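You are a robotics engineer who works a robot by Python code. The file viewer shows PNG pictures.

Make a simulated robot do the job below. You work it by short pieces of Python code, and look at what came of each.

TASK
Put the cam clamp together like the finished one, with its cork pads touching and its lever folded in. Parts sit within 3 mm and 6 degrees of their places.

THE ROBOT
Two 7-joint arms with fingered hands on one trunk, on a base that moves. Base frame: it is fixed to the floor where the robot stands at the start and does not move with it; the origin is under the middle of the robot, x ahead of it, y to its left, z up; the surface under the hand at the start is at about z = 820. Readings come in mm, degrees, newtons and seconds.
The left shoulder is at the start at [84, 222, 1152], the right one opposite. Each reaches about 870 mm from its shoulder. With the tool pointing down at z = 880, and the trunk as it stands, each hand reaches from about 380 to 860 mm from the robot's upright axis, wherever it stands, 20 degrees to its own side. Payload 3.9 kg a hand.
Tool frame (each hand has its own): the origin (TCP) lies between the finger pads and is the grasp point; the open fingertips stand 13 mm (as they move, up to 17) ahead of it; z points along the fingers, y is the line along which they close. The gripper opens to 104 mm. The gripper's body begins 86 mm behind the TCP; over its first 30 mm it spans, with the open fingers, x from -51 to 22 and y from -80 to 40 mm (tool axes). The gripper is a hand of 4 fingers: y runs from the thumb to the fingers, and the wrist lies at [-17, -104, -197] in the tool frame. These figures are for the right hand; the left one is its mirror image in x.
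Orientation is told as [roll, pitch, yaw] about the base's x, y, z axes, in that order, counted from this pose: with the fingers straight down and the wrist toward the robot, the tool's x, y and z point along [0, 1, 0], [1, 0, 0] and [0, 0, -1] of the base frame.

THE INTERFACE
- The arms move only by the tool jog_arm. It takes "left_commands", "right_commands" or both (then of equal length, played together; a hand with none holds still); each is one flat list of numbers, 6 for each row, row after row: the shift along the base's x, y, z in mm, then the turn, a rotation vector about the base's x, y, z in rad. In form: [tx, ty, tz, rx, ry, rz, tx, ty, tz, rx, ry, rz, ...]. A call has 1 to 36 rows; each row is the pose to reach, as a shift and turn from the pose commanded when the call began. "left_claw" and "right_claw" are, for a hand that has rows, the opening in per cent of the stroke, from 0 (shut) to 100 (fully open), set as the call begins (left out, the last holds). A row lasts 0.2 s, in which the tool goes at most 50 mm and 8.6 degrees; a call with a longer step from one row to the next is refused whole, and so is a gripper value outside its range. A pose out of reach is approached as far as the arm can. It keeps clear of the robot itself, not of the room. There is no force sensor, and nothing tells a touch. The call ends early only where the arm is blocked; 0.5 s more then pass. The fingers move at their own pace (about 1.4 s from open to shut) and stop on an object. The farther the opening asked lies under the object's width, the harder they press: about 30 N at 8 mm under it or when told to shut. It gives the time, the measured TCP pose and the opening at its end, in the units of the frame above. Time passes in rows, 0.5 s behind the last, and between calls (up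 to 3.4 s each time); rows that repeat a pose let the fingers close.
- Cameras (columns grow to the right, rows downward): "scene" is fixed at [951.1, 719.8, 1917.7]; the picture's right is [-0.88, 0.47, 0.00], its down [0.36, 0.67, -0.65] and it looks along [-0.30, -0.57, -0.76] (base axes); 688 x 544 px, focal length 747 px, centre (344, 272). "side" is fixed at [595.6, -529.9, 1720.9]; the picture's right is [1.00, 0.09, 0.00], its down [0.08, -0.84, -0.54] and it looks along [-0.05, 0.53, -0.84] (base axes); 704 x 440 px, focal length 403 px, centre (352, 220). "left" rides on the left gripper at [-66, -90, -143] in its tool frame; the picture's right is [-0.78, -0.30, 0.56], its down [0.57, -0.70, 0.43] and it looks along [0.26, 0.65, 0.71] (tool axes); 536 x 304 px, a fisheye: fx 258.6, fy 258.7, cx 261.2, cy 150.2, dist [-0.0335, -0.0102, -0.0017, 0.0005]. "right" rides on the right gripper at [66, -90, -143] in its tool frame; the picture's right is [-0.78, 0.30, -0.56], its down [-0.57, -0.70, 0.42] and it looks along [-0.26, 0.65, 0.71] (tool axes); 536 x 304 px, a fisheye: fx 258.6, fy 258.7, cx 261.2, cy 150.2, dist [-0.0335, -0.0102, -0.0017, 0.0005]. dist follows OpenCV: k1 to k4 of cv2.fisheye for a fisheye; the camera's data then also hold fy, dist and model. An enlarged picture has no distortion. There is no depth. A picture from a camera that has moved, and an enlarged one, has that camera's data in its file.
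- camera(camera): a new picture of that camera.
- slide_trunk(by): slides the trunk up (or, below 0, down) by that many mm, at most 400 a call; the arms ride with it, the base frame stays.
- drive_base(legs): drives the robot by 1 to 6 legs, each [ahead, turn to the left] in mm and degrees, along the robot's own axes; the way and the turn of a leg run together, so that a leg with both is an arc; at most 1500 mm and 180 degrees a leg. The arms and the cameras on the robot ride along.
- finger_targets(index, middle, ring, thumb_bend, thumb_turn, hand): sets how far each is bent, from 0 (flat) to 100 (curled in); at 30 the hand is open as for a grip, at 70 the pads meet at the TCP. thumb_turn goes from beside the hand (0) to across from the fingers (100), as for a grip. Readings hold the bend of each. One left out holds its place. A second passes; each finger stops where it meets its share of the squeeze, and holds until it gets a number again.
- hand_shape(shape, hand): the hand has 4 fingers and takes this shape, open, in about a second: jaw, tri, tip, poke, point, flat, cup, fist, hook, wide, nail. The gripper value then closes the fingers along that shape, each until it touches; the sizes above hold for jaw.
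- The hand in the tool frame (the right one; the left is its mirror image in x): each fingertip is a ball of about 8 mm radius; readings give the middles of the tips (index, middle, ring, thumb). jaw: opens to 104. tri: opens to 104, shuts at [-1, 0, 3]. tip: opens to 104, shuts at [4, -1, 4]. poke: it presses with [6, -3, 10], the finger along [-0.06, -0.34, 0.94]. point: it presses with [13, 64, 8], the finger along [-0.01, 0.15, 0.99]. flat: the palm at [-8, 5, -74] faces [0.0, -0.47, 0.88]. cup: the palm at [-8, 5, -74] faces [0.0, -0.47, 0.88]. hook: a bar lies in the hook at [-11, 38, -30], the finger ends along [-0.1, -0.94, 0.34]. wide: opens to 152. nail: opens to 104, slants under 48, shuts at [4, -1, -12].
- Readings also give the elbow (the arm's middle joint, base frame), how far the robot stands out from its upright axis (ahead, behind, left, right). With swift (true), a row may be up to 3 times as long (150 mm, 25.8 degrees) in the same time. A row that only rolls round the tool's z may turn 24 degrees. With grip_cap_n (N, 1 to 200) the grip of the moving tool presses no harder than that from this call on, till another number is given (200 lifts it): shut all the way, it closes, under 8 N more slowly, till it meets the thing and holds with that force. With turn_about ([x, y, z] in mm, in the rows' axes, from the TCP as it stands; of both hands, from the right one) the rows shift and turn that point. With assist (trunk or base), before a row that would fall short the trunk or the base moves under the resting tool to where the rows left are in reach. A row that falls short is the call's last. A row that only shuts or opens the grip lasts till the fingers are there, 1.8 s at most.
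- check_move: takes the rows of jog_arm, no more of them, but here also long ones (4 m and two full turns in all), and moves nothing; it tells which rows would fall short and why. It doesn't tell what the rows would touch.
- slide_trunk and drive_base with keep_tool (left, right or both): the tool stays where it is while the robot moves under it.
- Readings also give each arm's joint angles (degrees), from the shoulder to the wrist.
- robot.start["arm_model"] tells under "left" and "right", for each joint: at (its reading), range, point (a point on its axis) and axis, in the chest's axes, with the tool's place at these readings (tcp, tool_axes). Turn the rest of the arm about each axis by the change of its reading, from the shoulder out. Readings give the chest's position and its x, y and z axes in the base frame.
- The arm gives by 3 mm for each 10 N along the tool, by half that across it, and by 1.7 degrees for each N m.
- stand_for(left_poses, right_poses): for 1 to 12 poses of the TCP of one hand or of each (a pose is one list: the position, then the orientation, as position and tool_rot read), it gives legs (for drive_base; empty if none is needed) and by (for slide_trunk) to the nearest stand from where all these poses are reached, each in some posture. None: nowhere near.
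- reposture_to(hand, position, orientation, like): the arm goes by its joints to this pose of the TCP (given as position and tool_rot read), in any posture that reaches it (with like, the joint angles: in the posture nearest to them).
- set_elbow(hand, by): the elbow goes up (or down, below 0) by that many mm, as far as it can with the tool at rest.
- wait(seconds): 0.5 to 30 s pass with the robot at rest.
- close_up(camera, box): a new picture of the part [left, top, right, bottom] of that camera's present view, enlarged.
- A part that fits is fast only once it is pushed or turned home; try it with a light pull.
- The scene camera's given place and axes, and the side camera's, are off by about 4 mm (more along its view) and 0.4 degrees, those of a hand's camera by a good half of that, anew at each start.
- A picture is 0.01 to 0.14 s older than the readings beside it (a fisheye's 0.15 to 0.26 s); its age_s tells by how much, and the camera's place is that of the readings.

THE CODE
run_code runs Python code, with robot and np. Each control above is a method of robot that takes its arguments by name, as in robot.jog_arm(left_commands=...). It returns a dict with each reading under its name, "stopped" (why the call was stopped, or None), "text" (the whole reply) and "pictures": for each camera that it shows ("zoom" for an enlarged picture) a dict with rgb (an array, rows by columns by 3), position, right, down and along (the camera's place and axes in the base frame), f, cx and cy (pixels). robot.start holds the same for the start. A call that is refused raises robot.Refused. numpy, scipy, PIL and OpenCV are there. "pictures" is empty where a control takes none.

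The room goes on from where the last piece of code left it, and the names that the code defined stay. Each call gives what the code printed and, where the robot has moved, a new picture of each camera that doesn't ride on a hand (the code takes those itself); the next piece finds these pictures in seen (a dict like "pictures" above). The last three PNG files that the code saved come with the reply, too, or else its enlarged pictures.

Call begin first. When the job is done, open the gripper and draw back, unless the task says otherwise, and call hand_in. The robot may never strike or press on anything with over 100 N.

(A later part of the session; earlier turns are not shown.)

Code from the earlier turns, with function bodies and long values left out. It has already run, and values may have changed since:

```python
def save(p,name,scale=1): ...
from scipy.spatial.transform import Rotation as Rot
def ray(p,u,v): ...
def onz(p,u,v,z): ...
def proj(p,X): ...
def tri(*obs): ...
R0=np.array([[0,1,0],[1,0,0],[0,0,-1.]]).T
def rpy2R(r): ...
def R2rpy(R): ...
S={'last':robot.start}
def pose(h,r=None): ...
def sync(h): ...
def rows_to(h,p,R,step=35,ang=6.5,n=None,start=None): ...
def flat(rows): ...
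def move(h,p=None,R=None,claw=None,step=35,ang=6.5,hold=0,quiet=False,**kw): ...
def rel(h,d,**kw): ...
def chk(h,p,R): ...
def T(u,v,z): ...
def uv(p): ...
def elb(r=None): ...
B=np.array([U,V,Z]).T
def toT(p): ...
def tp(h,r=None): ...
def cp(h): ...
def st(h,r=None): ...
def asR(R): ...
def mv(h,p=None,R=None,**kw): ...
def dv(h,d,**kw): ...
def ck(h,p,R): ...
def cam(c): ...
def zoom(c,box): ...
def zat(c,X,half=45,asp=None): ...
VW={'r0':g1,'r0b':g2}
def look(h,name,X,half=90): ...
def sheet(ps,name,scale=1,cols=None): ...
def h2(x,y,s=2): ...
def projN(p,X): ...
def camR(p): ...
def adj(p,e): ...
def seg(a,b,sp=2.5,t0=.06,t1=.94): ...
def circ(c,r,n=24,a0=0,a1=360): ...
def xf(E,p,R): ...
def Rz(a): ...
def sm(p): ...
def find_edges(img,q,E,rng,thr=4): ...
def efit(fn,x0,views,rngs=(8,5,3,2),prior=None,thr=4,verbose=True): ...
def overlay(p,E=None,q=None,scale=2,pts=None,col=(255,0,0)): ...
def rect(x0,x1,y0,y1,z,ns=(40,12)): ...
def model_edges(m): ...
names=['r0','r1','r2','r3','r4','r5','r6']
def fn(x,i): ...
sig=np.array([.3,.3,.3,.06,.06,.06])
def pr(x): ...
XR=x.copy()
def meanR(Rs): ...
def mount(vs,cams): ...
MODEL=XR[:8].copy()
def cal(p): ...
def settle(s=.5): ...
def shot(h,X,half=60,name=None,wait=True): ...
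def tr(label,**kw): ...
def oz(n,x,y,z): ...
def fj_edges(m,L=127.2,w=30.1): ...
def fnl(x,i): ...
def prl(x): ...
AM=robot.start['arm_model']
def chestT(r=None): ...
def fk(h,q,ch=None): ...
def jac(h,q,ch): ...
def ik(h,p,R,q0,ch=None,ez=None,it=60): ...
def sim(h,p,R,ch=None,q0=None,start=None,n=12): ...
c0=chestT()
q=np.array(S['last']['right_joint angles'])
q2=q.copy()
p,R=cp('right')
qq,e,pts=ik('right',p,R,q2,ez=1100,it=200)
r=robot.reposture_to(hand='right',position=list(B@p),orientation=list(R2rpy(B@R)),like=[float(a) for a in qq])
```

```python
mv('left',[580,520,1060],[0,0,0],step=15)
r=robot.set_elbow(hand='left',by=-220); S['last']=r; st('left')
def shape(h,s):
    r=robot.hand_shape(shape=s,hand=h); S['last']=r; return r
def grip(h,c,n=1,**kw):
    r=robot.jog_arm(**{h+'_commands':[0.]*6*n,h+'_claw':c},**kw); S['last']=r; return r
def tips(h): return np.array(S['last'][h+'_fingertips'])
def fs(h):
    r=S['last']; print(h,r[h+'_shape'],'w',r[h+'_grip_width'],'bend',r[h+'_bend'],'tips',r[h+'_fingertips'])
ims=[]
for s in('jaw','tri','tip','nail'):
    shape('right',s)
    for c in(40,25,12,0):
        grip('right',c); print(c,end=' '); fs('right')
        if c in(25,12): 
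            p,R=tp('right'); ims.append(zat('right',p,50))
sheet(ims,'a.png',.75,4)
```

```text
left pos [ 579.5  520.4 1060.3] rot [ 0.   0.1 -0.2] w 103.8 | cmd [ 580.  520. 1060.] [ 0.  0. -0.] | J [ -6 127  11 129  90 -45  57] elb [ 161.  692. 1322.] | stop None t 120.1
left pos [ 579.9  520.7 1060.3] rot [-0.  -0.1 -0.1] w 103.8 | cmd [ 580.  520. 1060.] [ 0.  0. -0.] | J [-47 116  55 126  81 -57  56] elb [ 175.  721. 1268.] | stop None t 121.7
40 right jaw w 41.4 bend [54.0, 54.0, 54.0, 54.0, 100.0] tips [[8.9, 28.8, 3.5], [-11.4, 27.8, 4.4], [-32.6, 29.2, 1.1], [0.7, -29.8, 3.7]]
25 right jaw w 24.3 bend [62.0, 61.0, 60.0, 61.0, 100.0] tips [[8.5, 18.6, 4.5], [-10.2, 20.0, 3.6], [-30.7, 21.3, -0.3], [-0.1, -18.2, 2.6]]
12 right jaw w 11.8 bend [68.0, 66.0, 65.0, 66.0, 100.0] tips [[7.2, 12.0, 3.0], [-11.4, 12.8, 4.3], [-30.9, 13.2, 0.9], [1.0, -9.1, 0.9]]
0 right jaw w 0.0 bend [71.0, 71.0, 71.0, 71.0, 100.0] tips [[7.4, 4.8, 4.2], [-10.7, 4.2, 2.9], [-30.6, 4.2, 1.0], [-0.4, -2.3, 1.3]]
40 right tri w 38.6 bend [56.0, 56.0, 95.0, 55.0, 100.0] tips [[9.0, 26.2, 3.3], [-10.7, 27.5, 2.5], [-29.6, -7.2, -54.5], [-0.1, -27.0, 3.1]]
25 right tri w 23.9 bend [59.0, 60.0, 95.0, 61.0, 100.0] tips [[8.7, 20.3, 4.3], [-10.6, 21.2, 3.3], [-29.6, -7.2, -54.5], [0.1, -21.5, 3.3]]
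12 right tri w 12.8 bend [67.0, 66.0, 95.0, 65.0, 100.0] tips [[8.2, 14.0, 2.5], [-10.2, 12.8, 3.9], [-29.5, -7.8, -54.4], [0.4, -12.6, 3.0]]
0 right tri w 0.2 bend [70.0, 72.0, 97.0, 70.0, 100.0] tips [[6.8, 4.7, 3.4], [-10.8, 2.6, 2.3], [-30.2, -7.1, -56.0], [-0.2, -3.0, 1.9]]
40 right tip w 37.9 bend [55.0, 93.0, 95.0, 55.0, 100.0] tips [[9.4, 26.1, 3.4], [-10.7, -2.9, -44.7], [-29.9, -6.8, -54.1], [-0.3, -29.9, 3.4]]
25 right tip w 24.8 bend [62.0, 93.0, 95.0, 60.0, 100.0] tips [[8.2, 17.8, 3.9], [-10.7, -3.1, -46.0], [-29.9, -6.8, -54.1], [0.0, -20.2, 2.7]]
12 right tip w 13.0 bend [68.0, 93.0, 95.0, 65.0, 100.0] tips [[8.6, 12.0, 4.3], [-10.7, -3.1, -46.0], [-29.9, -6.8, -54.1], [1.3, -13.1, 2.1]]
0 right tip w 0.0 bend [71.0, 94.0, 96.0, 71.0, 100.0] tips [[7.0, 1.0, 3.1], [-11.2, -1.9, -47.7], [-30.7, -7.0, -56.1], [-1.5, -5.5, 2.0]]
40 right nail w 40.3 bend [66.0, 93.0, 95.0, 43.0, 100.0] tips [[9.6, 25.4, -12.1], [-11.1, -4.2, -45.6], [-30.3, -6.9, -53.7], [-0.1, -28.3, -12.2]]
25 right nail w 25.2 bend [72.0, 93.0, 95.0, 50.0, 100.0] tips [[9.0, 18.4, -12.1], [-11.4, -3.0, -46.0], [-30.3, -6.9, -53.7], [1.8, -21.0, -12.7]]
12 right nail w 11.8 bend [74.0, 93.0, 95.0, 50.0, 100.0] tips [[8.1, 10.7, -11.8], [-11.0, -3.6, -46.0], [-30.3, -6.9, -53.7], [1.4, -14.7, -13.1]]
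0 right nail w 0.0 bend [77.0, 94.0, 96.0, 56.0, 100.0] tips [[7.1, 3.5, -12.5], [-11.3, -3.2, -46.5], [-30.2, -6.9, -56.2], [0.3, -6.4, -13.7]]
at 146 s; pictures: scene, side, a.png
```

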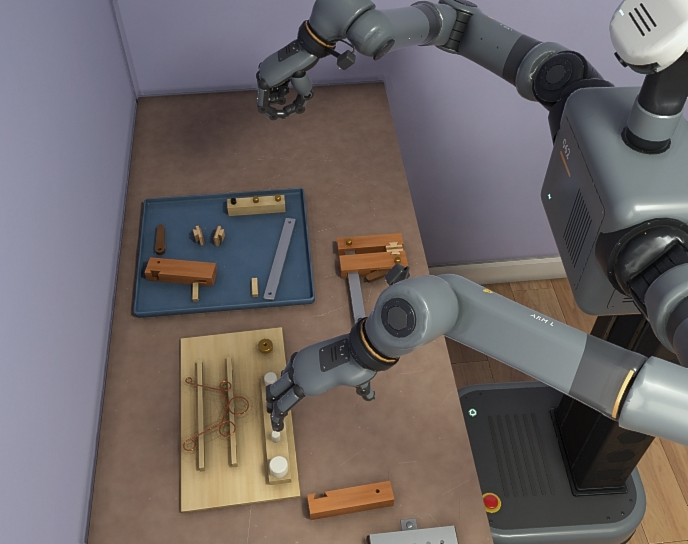

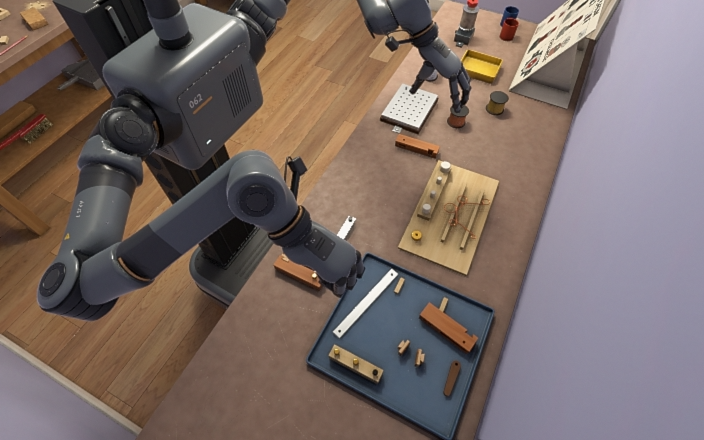

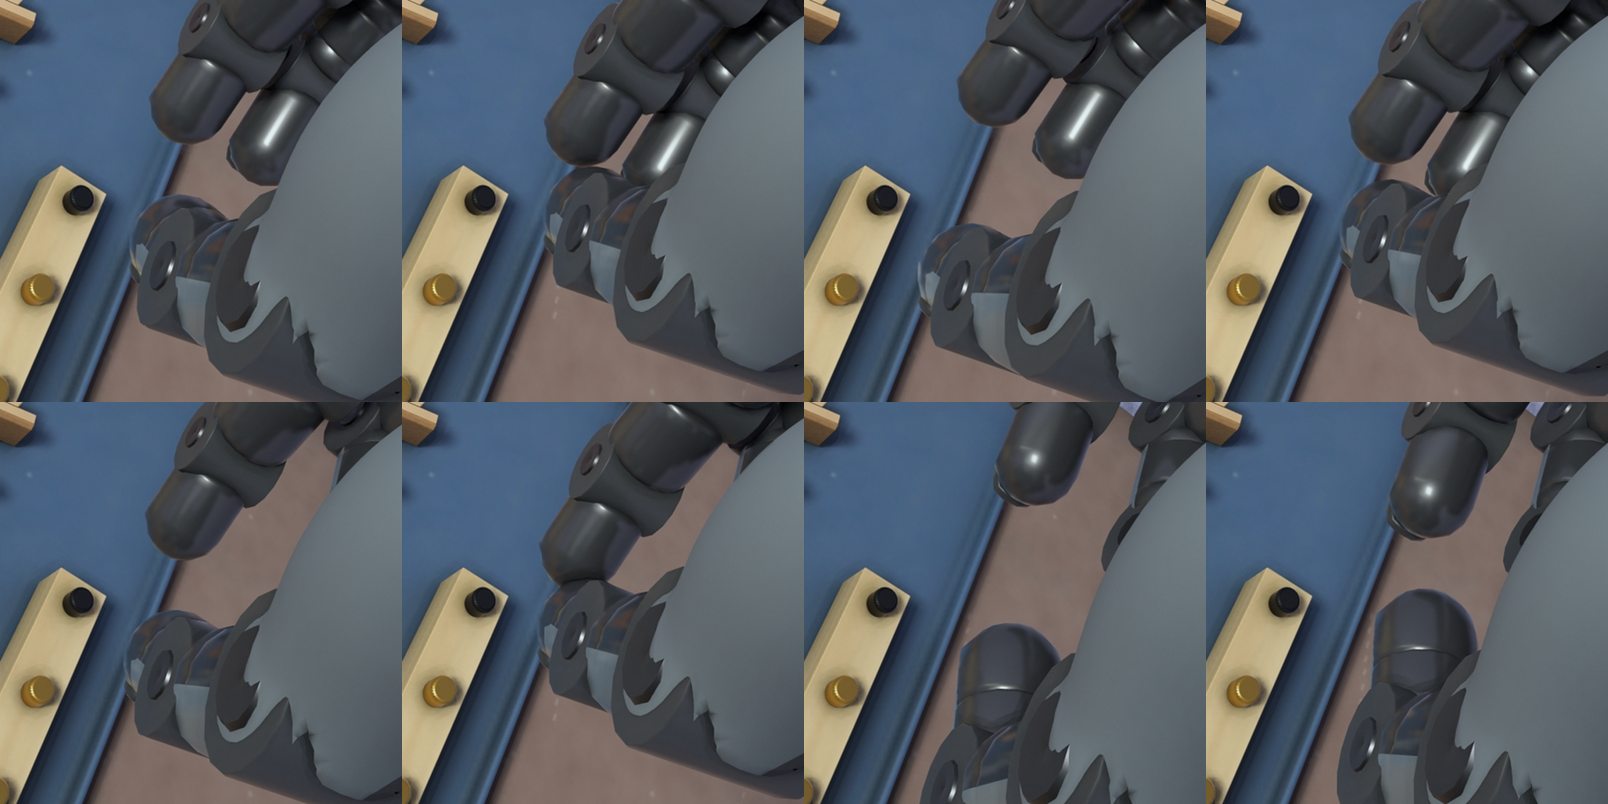

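```python
def repost(h,p,R,q0,ez=None):
    R=asR(R); qq,e,pts=ik(h,p,R,q0,ez=ez,it=200); print('repost to',qq,e,pts[3])
    r=robot.reposture_to(hand=h,position=[float(a) for a in B@np.array(p,float)],orientation=[float(a) for a in R2rpy(B@R)],like=[float(a) for a in qq]); S['last']=r; sync(h); st(h); return r
mv('left',[580,480,1100],[0,0,0],step=15)
repost('left',[580,480,1100],[0,0,0],[40,60,-20,125,55,-95,50],ez=1080)
shape('right','tri'); grip('right',15)
for h,p,R in(('right',[520,300,1080],[0,0,30]),('left',[520,430,1000],[-40,0,-60]),('left',[520,420,1000],[0,-20,-75])):
    Q,e,pts=sim(h,p,R); print(h,Q[-1],e,np.abs(np.diff(Q,axis=0)).max(),pts[3],ck(h,p,R)[:200])
```

```text
left pos [ 578.5  478.9 1099.2] rot [ 0.   0.  -0.1] w 103.8 | cmd [ 580.  480. 1100.] [0. 0. 0.] | J [-42 121  58 125  87 -61  59] elb [ 191.  704. 1290.] | stop None t 147.6
repost to [  37.4   64.7   -8.3  129.    61.  -102.2   50.1] 0.0002461536484358246 [ 284.4  698.3 1080. ]
left pos [ 579.4  480.4 1099.8] rot [0.  0.2 0.2] w 103.8 | cmd [ 579.4  480.4 1099.8] [0.  0.2 0.2] | J [ 38  72 -11 130  66 -96  53] elb [ 268.  715. 1107.] | stop None t 150.6
right [ 72.1  36.1 -48.9 123.7  58.  -93.7  58.7] 0.002458504575011361 3.532387539205857 [ 390.5  -78.8 1120.3] every row is in reach
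right fingertips at the last pose, as now bent (base frame): [[607.0, 90.0, 1076.0], [610.0, 71.0, 1076.0], [593.0, 49.0, 1133.0], [582.0, 78.0, 1077.0]]
left [ 26.9  51.1  -1.2 104.8 110.8 -99.   -0.9] 0.0065064396434119974 4.854325209742168 [ 271.4  670.4 1007.8] every row is in reach
left fingertips at the last pose, as now bent (base frame): [[642.0, 140.0, 1006.0], [658.0, 141.0, 990.0], [679.0, 144.0, 978.0], [636.0, 259.0, 999.0]]
left [  9.6  53.1   9.2 126.7 101.8 -78.1 -32.5] 0.01005368115416318 7.925715771046853 [198.6 692.5 988.2] every row is in reach
left fingertips at the last pose, as now bent (base frame): [[622.0, 136.0, 1018.0], [644.0, 132.0, 1017.0], [668.0, 130.0, 1021.0], [648.0, 246.0, 979.0]]
at 154 s; pictures: scene, side
```

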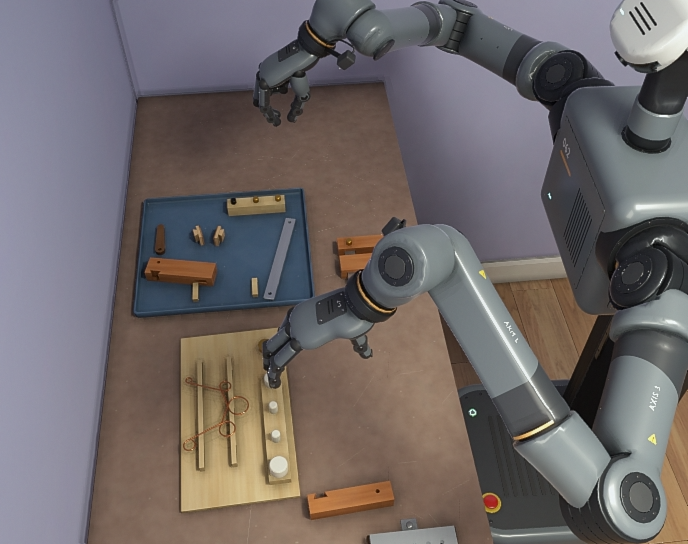

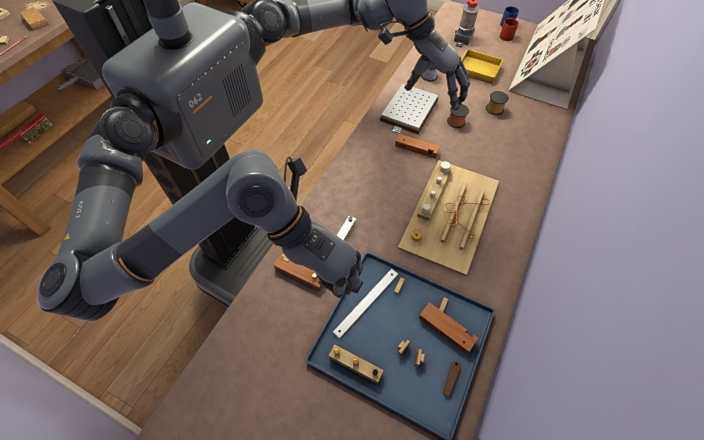

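```python
def Rx(a): return Rot.from_euler('x',a,degrees=True).as_matrix()
def Ry(a): return Rot.from_euler('y',a,degrees=True).as_matrix()
def go(h,p=None,R=None,step=30,jmax=4.,**kw):
    """straight move, slowed so that no joint turns over jmax deg a row; checked first"""
    p=cp(h)[0] if p is None else np.array(p,float); R=cp(h)[1] if R is None else asR(R)
    Q,e,pts=sim(h,p,R,n=12); dq=np.abs(np.diff(Q,axis=0)).max()*12
    if np.abs(Q[:,5]).min()<22: print('WARN wrist near straight',Q[:,5].round())
    c=ck(h,p,R)
    if not c.startswith('every'): raise RuntimeError(c)
    dist=np.linalg.norm(p-cp(h)[0]); an=np.degrees(np.linalg.norm(Rot.from_matrix(R@cp(h)[1].T).as_rotvec()))
    n=max(1,int(np.ceil(dq/jmax)),int(np.ceil(dist/step)),int(np.ceil(an/4)))
    r=mv(h,p,R,step=max(dist/n,1e-3)*1.0001,ang=max(an/n,1e-3)*1.0001,**kw)
    if r['stopped']: raise RuntimeError(r['stopped'])
    return r
go('right',[520,220,1080],[0,0,0])
RL=Rx(-35)@Rz(-70)@R0
go('left',[560,400,990],RL)
ims=[]; p,R=tp('right')
save(cam('left'),'a.png',2)
for s,c in(('tri',25),('tri',12),('tip',12),('nail',12),('jaw',40),('poke',None)):
    shape('right',s)
    if c is not None: grip('right',c)
    fs('right'); g=shot('left',p+[0,0,15],45); 
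    ims.append(overlay(g,pts=[p]+[p+R@t for t in tips('right')],scale=1))
sheet(ims,'b.png',1,3)
```

```text
right pos [ 521.1  220.2 1077.7] rot [ 0.1  0.  -0.1] w 16.3 | cmd [ 520.  220. 1080.] [0. 0. 0.] | J [  77   50  -54  131   61 -103   87] elb [ 371. -129. 1162.] | stop None t 156.3
left pos [559.6 399.4 990.8] rot [-13.  -32.9 -66.5] w 103.8 | cmd [560. 400. 990.] [-13.5 -32.6 -66. ] | J [ 14  44   7 115 106 -76 -33] elb [220. 659. 954.] | stop None t 161.9
right tri w 24.8 bend [64.0, 63.0, 96.0, 61.0, 100.0] tips [[7.8, 16.5, 3.2], [-10.6, 17.7, 3.0], [-30.4, -6.3, -54.7], [1.8, -16.1, 1.3]]
right tri w 12.0 bend [66.0, 65.0, 95.0, 66.0, 100.0] tips [[9.0, 14.3, 4.5], [-10.4, 14.1, 3.9], [-30.6, -7.0, -54.2], [-0.2, -12.9, 1.9]]
right tip w 11.0 bend [66.0, 93.0, 95.0, 66.0, 100.0] tips [[8.5, 11.8, 3.7], [-11.0, -4.4, -44.5], [-30.6, -7.0, -54.2], [0.2, -15.2, 3.0]]
right nail w 13.1 bend [74.0, 93.0, 95.0, 50.0, 100.0] tips [[8.3, 12.6, -11.8], [-11.0, -4.5, -46.5], [-30.6, -7.0, -54.2], [0.5, -15.1, -13.2]]
right jaw w 41.6 bend [55.0, 54.0, 53.0, 54.0, 100.0] tips [[9.0, 28.0, 3.7], [-10.9, 28.9, 4.0], [-31.9, 28.6, 1.2], [-0.5, -28.5, 2.6]]
right poke w 0.0 bend [73.0, 91.0, 93.0, 100.0, 84.0] tips [[6.6, -8.4, 0.1], [-10.8, -3.4, -42.7], [-29.4, -7.2, -51.4], [17.3, 2.7, -35.2]]
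at 182 s; pictures: scene, side, a.png, b.png
```

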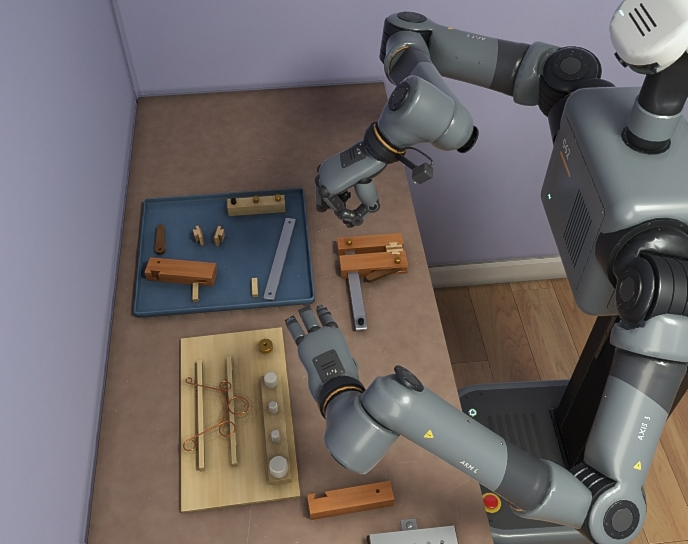

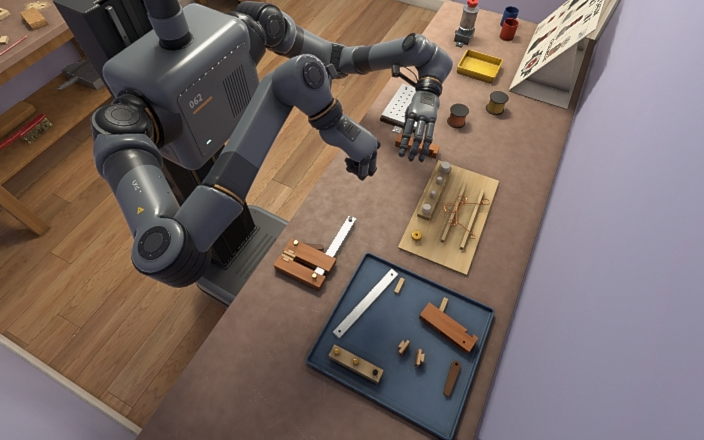

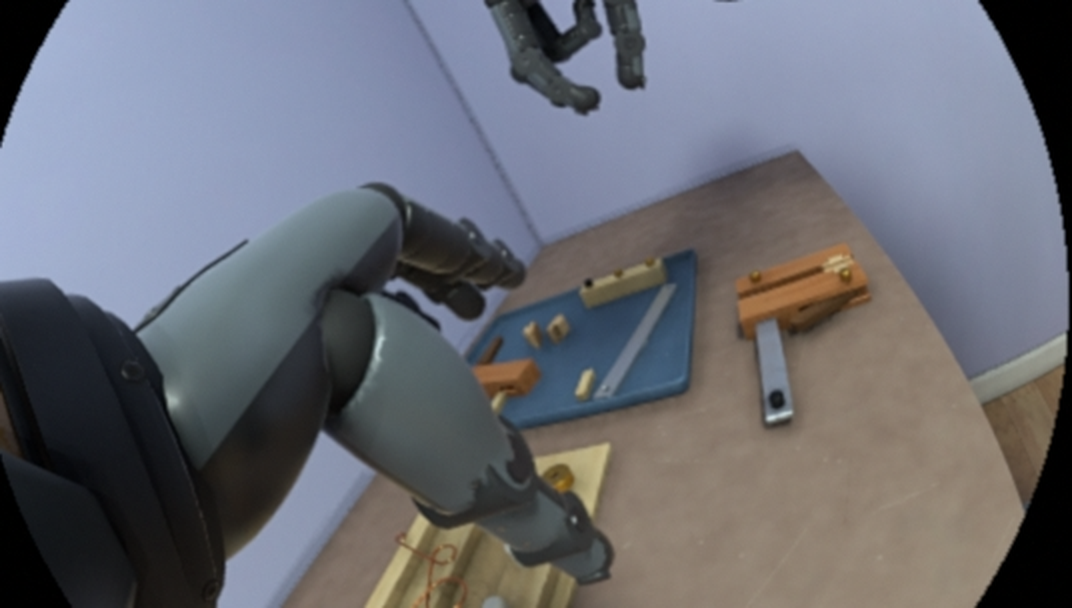

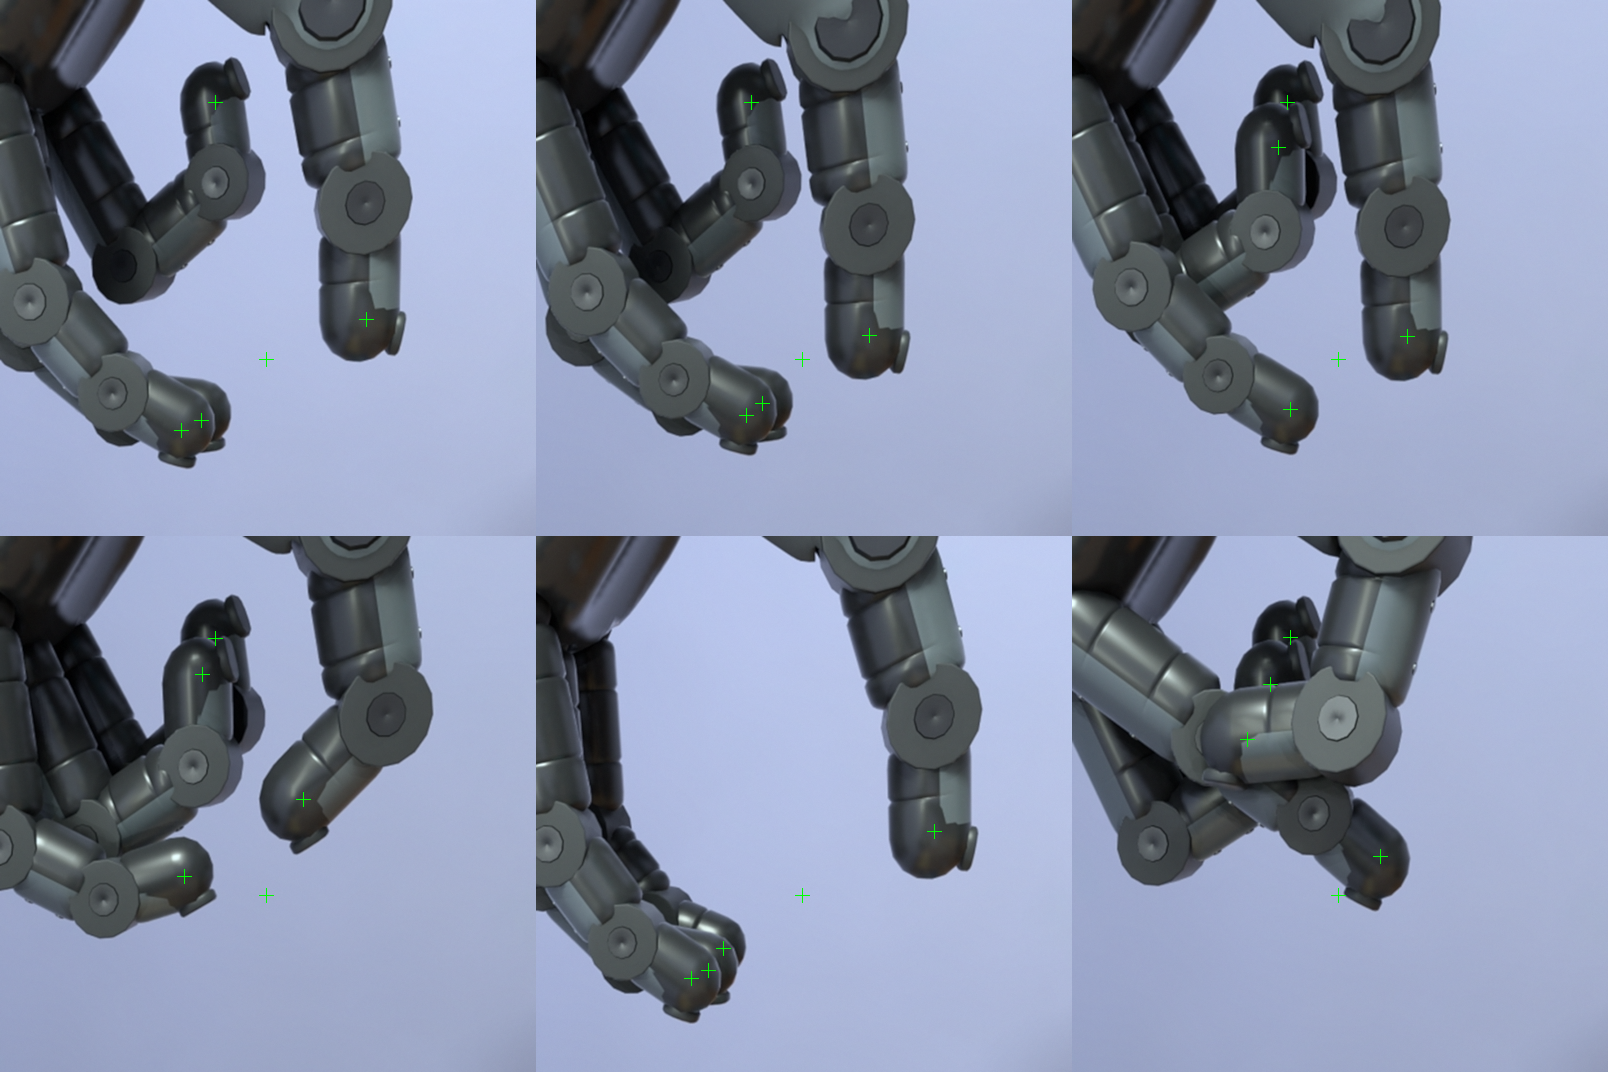

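```python
shape('right','tri')
go('right',[560,0,1080],[0,0,0])
go('left',[490,300,910],Rx(-30)@Rz(-70)@R0)
print([ (tp('left')[0]+tp('left')[1]@t) for t in tips('left')])
save(shot('left',[450,115,835],40,'m1'),'a.png',2)
save(shot('left',[493,235,835],25,'m2',wait=False),'b.png',2)
save(cam('left'),'c.png',2)
```

```text
right pos [ 560.2   -2.  1080.1] rot [0.1 0.1 0. ] w 97.8 | cmd [ 560.    0. 1080.] [0. 0. 0.] | J [ 51  88 -32 133  73 -78  58] elb [ 209. -257. 1188.] | stop None t 185.5
left pos [490.  299.  910.8] rot [-10.9 -28.5 -67.3] w 103.8 | cmd [490. 300. 910.] [-11.2 -28.  -67.2] | J [  3  40 -10 131  85 -62 -28] elb [170. 643. 926.] | stop None t 187.5
[array([498.9, 246.5, 937.9]), array([521.1, 251.3, 934.3]), array([543.5, 261.1, 934.4]), array([470. , 347.2, 881.2])]
at 190 s; pictures: scene, side, a.png, b.png, c.png
```

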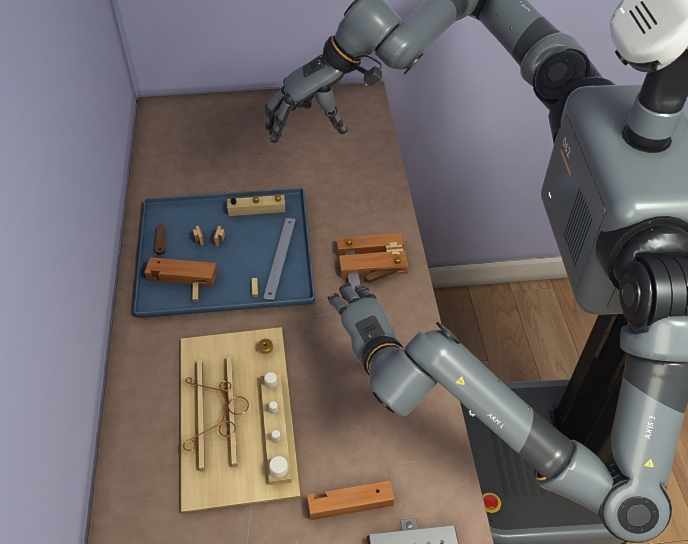

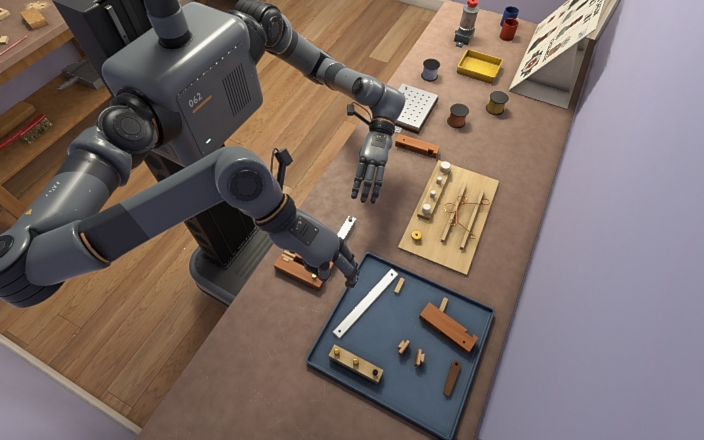

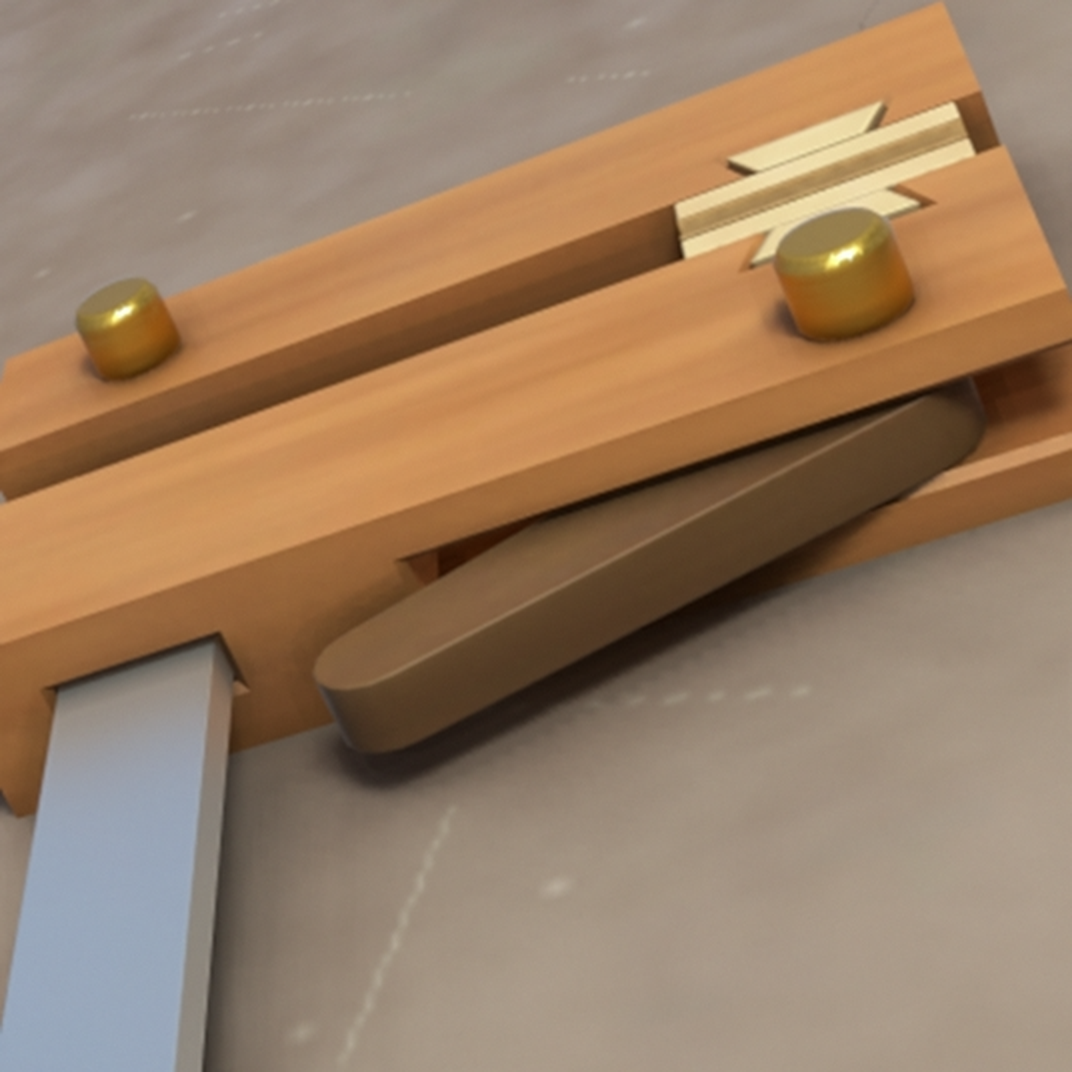

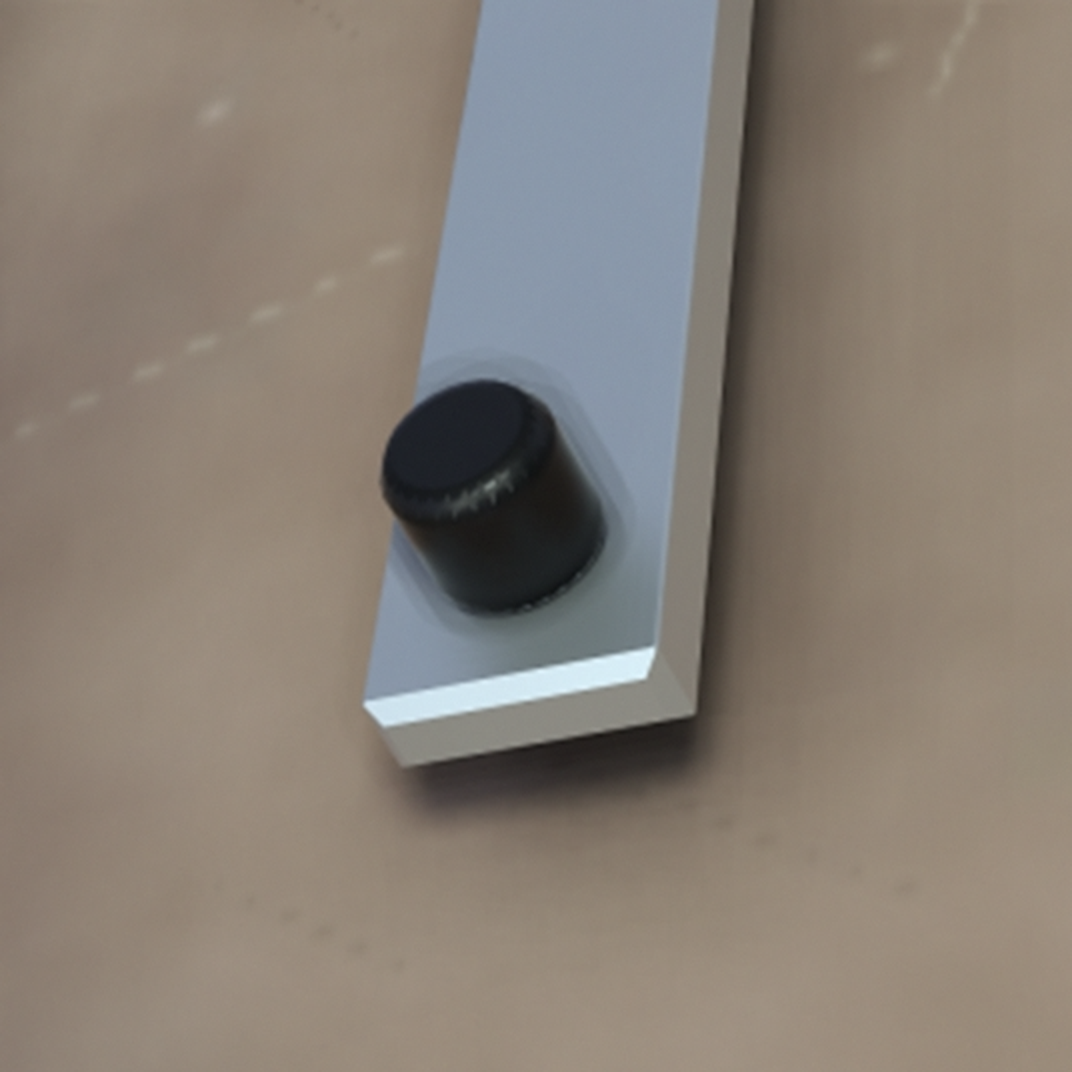

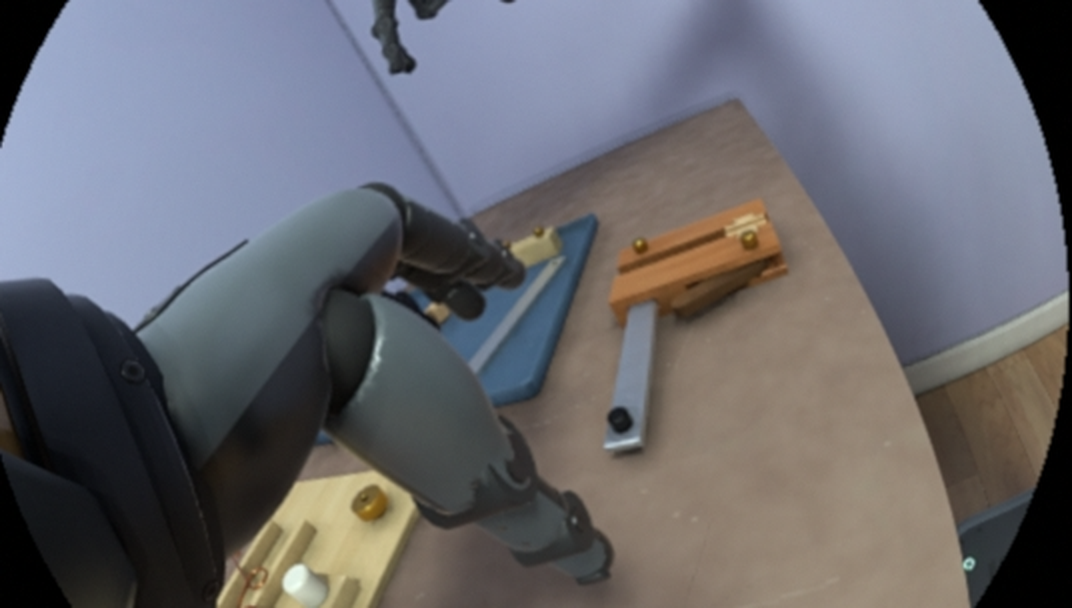

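```python
np.set_printoptions(precision=2,suppress=True,linewidth=160)
MV={}
for i,n in enumerate(names):
    q=adj(adj(VW[n],XR[8:14]),XR[14+6*i:20+6*i]); MV[n]=q
g=VW['m1']; Em=model_edges(MODEL)
e=efit(lambda x,i:(adj(g,x),Em),np.zeros(6),[g],rngs=(10,6,3,2),prior=lambda x:x/np.array([.6,.6,.6,.1,.1,.1])*.7); print('m1 adj',e)
MV['m1']=adj(g,e); MV['m2']=adj(VW['m2'],e)
q=dict(VW['r0b']); 
for k in('position','right','down','along'): q[k]=MV['r0'][k]
MV['r0b']=q
Mo=np.array(MODEL[:3])+Rz(MODEL[3])@[MODEL[4],MODEL[5],0]; MR=Rz(MODEL[3]+180)
def loc(X): return MR.T@(np.array(X)-Mo)
def onp(p,x,y,P,n):
    o,d=ray(p,*h2(x,y)); return o+d*((np.array(P)-o)@n)/(d@n)
back=-(MODEL[6]+MODEL[7]); print('back',back)
for nm,c in dict(mort_tl=(43,688),mort_tr=(219,632),mort_br=(249,691),slot_tl=(397,560),bot=(21,817),slot_b=(1072,444),slot_t=(1072,342),bot2=(1072,500),bar_tl=(55,690),bar_tr=(216,643),bar_br=(234,682)).items():
    print(nm,loc(onp(MV['m1'],*c,Mo+MR@[0,back,0],MR@[0,1,0])))
for nm,c in dict(t1=(560,174),t2=(420,425),t3=(537,435),t4=(626,262),tail1=(567,200),tail2=(448,414),tail3=(549,416),tail4=(623,273),pl1=(683,170),pl2=(728,197),pl3=(487,547),pl4=(541,572),f1=(897,359),f2=(787,611),ft1=(874,370),ft2=(783,588),fp1=(835,258),fp2=(664,632)).items():
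    print(nm,loc(onz(MV['r0b'],*h2(*c),Mo[2])))
def trm(label,**kw):
    X,e=tri(*[(MV[n],*h2(*c)) for n,c in kw.items()]); print(label,loc(X),np.round(e,1))
trm('P1',r0=(841,287),r1=(716,165),r2=(924,397),r3=(864,317),m1=(116,300))
trm('P2',r0=(347,532),r1=(516,762),r2=(345,418),r3=(355,567),m1=(832,234))
for c in[(364,702),(655,646),(458,434)]: print(loc(onz(MV['m2'],*h2(*c),Mo[2]-9)),loc(onz(MV['m2'],*h2(*c),Mo[2]+1)))
def lever_edges(r1=9.,r2=7.,c1=1.,c2=59.,z=0):
    # origin at the hole, x toward the tail
    s=(r1-r2)/(c2-c1); a=np.degrees(np.arccos(s))
    n=np.array([s,np.sqrt(1-s*s)])
    return np.r_[circ([c1,0,z],r1,14,a+5,355-a),circ([c2,0,z],r2,12,-a+5,a-5),
        seg([c1+r1*n[0],r1*n[1],z],[c2+r2*n[0],r2*n[1],z],20),seg([c1+r1*n[0],-r1*n[1],z],[c2+r2*n[0],-r2*n[1],z],20)]
tv=[VW[n] for n in('t3','t5','t6','t7')]
def fnv(x,i): return adj(tv[i],x[10+6*i:16+6*i]),xf(np.r_[lever_edges(*x[4:8]),circ([0,x[9],0],x[8],16)],x[:3],Rz(x[3]))
x=efit(fnv,np.r_[858.8,22.9,835.5,-91,9,7,1,59,3,0,np.zeros(24)],tv,rngs=(8,5,3,2),prior=lambda x:(x[10:].reshape(-1,6)/sig).ravel()*.7,thr=2); print(x[:10]); LEV=x[:10].copy()
sheet([overlay(tv[i],fnv(x,i)[1],fnv(x,i)[0],1.5) for i in range(4)],'a.png',1,2)
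```

```text
view 0 n 181 / 208 med px 0.05;
m1 adj [-0.66 -0.31  0.32  0.09 -0.04  0.01]
back -54.09799122721283
mort_tl [ 11.29 -54.1   -7.54]
mort_tr [ 33.6  -54.1   -7.68]
mort_br [ 33.64 -54.1  -16.49]
slot_tl [ 55.62 -54.1   -5.93]
bot [  0.85 -54.1  -23.94]
slot_b [123.08 -54.1  -17.72]
slot_t [126.24 -54.1   -6.22]
bot2 [121.3  -54.1  -24.21]
bar_tl [ 12.51 -54.1   -8.31]
bar_tr [ 32.69 -54.1   -8.96]
bar_br [ 32.52 -54.1  -14.71]
t1 [ 97.64 -24.74   0.  ]
t2 [119.13 -24.83   0.  ]
t3 [115.93 -16.35   0.  ]
t4 [101.22 -16.41   0.  ]
tail1 [ 99.18 -23.19   0.  ]
tail2 [117.54 -23.34   0.  ]
tail3 [114.3 -16.2   0. ]
tail4 [102.1 -16.2   0. ]
pl1 [ 92.39 -15.69   0.  ]
pl2 [ 92.49 -11.14   0.  ]
pl3 [124.49 -15.79   0.  ]
pl4 [124.34 -11.13   0.  ]
f1 [97.38  8.64  0.  ]
f2 [118.84   8.49   0.  ]
ft1 [99.11  7.12  0.  ]
ft2 [117.48   7.4    0.  ]
fp1 [92.5  -0.22  0.  ]
fp2 [124.18  -0.16   0.  ]
P1 [22.02 13.    9.38] [0.4 0.4 0.2 0.4 0.6]
P2 [108.31 -44.23   9.76] [0.4 0.4 0.2 0.3 0.5]
[  12.93 -184.19   -9.  ] [  19.26 -194.7     1.  ]
[  32.52 -184.08   -9.  ] [  37.68 -194.59    1.  ]
[  16.63 -161.23   -9.  ] [  22.74 -173.1     1.  ]
 view 0 n 69 / 82 med px 0.05; view 1 n 82 / 82 med px 0.04; view 2 n 82 / 82 med px 0.05; view 3 n 77 / 82 med px 0.07;
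[858.96  22.87 835.1  -88.36   9.42   6.44   1.53  61.7    3.24   0.1 ]
at 190 s; pictures: a.png
```

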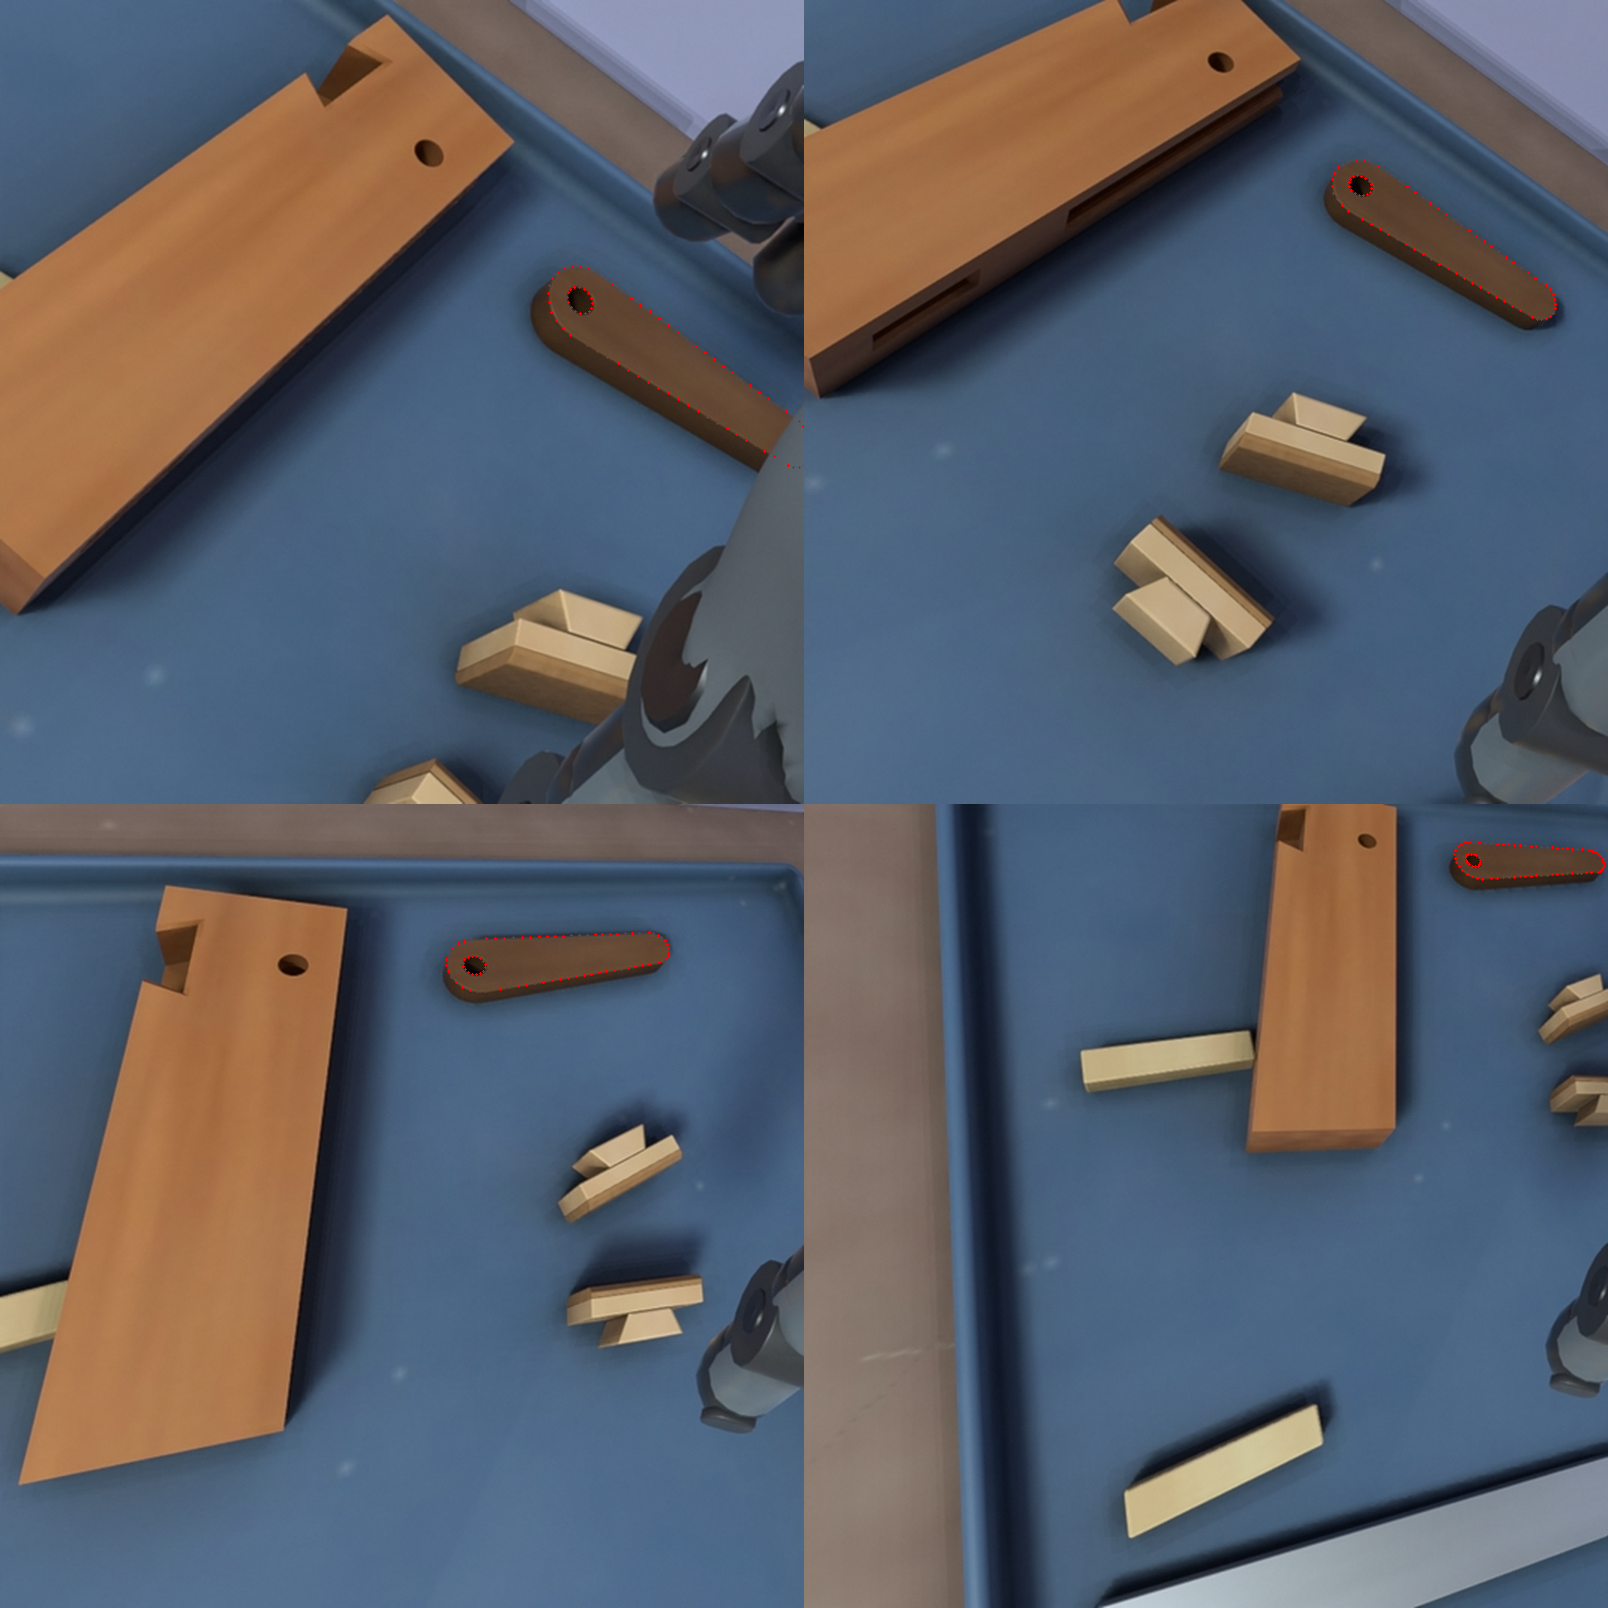

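```python
LP=(9.45,6.45,1.5,61.8)
mvs=[MV[n] for n in('r0','r1','r2','r3','r4','r5','r6','r7','r12','m1')]
def fm(x,i):
    E=xf(lever_edges(*LP)[14:],np.array([x[0],x[1],x[2]]),Rz(x[3]))
    E=E[E[:,1]<-62]
    return mvs[i],xf(E,Mo,MR)
E0=xf(lever_edges(*LP),np.array([108.3,-44.2,-7.5]),Rz(200)); keep=E0[:,1]<-60
def fm(x,i): return mvs[i],xf(xf(lever_edges(*LP)[keep],np.array([x[0],x[1],x[2]]),Rz(x[3])),Mo,MR)
x=efit(fm,[108.3,-44.2,-7.5,201],mvs,rngs=(12,8,5,3,2),thr=2); print(x)
sheet([overlay(mvs[i],fm(x,i)[1],None,1) for i in (0,1,2,5,6,9)],'a.png',1,3)
def cyl_edges(q,c,R,r,z0,z1,n=6):
    """silhouette lines of a cylinder about axis R[:,2] through c, between z0 and z1"""
    a=R[:,2]; w=q['position']-c; w=w-a*(w@a); d=np.linalg.norm(w); w/=d; s=np.cross(a,w); k=r/d
    o=[]
    for sg in(1,-1):
        e=r*(k*w+sg*np.sqrt(1-k*k)*s); o.append(seg(c+e+a*z0,c+e+a*z1,n,0,1))
    return np.vstack(o)
pv=[MV[n] for n in('r0','r5','r11','r9','r2','m1')]
def fp(x,i): return pv[i],np.r_[cyl_edges(pv[i],Mo+MR@[x[0],x[1],0],np.eye(3),x[2],2,7.5),cyl_edges(pv[i],Mo+MR@[x[3],x[4],0],np.eye(3),x[2],2,7.5)]
print(efit(fp,[22,13,6,108.3,-44.2],pv,rngs=(4,3,2)))
pv=[MV['m2']]
def fp(x,i): return pv[i],cyl_edges(pv[i],Mo+MR@[x[0],-174,-9],np.eye(3),x[1],2,7.5)
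print(efit(fp,[22.6,6],pv,rngs=(8,4,2)))
```

```text
view 0 n 24 / 24 med px 0.13; view 1 n 24 / 24 med px 0.27; view 2 n 24 / 24 med px 0.34; view 3 n 24 / 24 med px 0.57; view 4 n 24 / 24 med px 0.24; view 5 n 24 / 24 med px 0.10; view 6 n 24 / 24 med px 0.30; view 7 n 24 / 24 med px 0.17; view 8 n 24 / 24 med px 0.38; view 9 n 24 / 24 med px 0.14;
[108.01 -44.16  -7.99 203.93]
 view 0 n 17 / 24 med px 0.21; view 1 n 22 / 24 med px 0.30; view 2 n 23 / 24 med px 0.10; view 3 n 21 / 24 med px 0.16; view 4 n 20 / 24 med px 0.14; view 5 n 24 / 24 med px 0.18;
[ 22.12  13.14   5.94 108.31 -43.87]
 view 0 n 12 / 12 med px 0.26;
[22.98  5.73]
at 190 s; pictures: a.png
```

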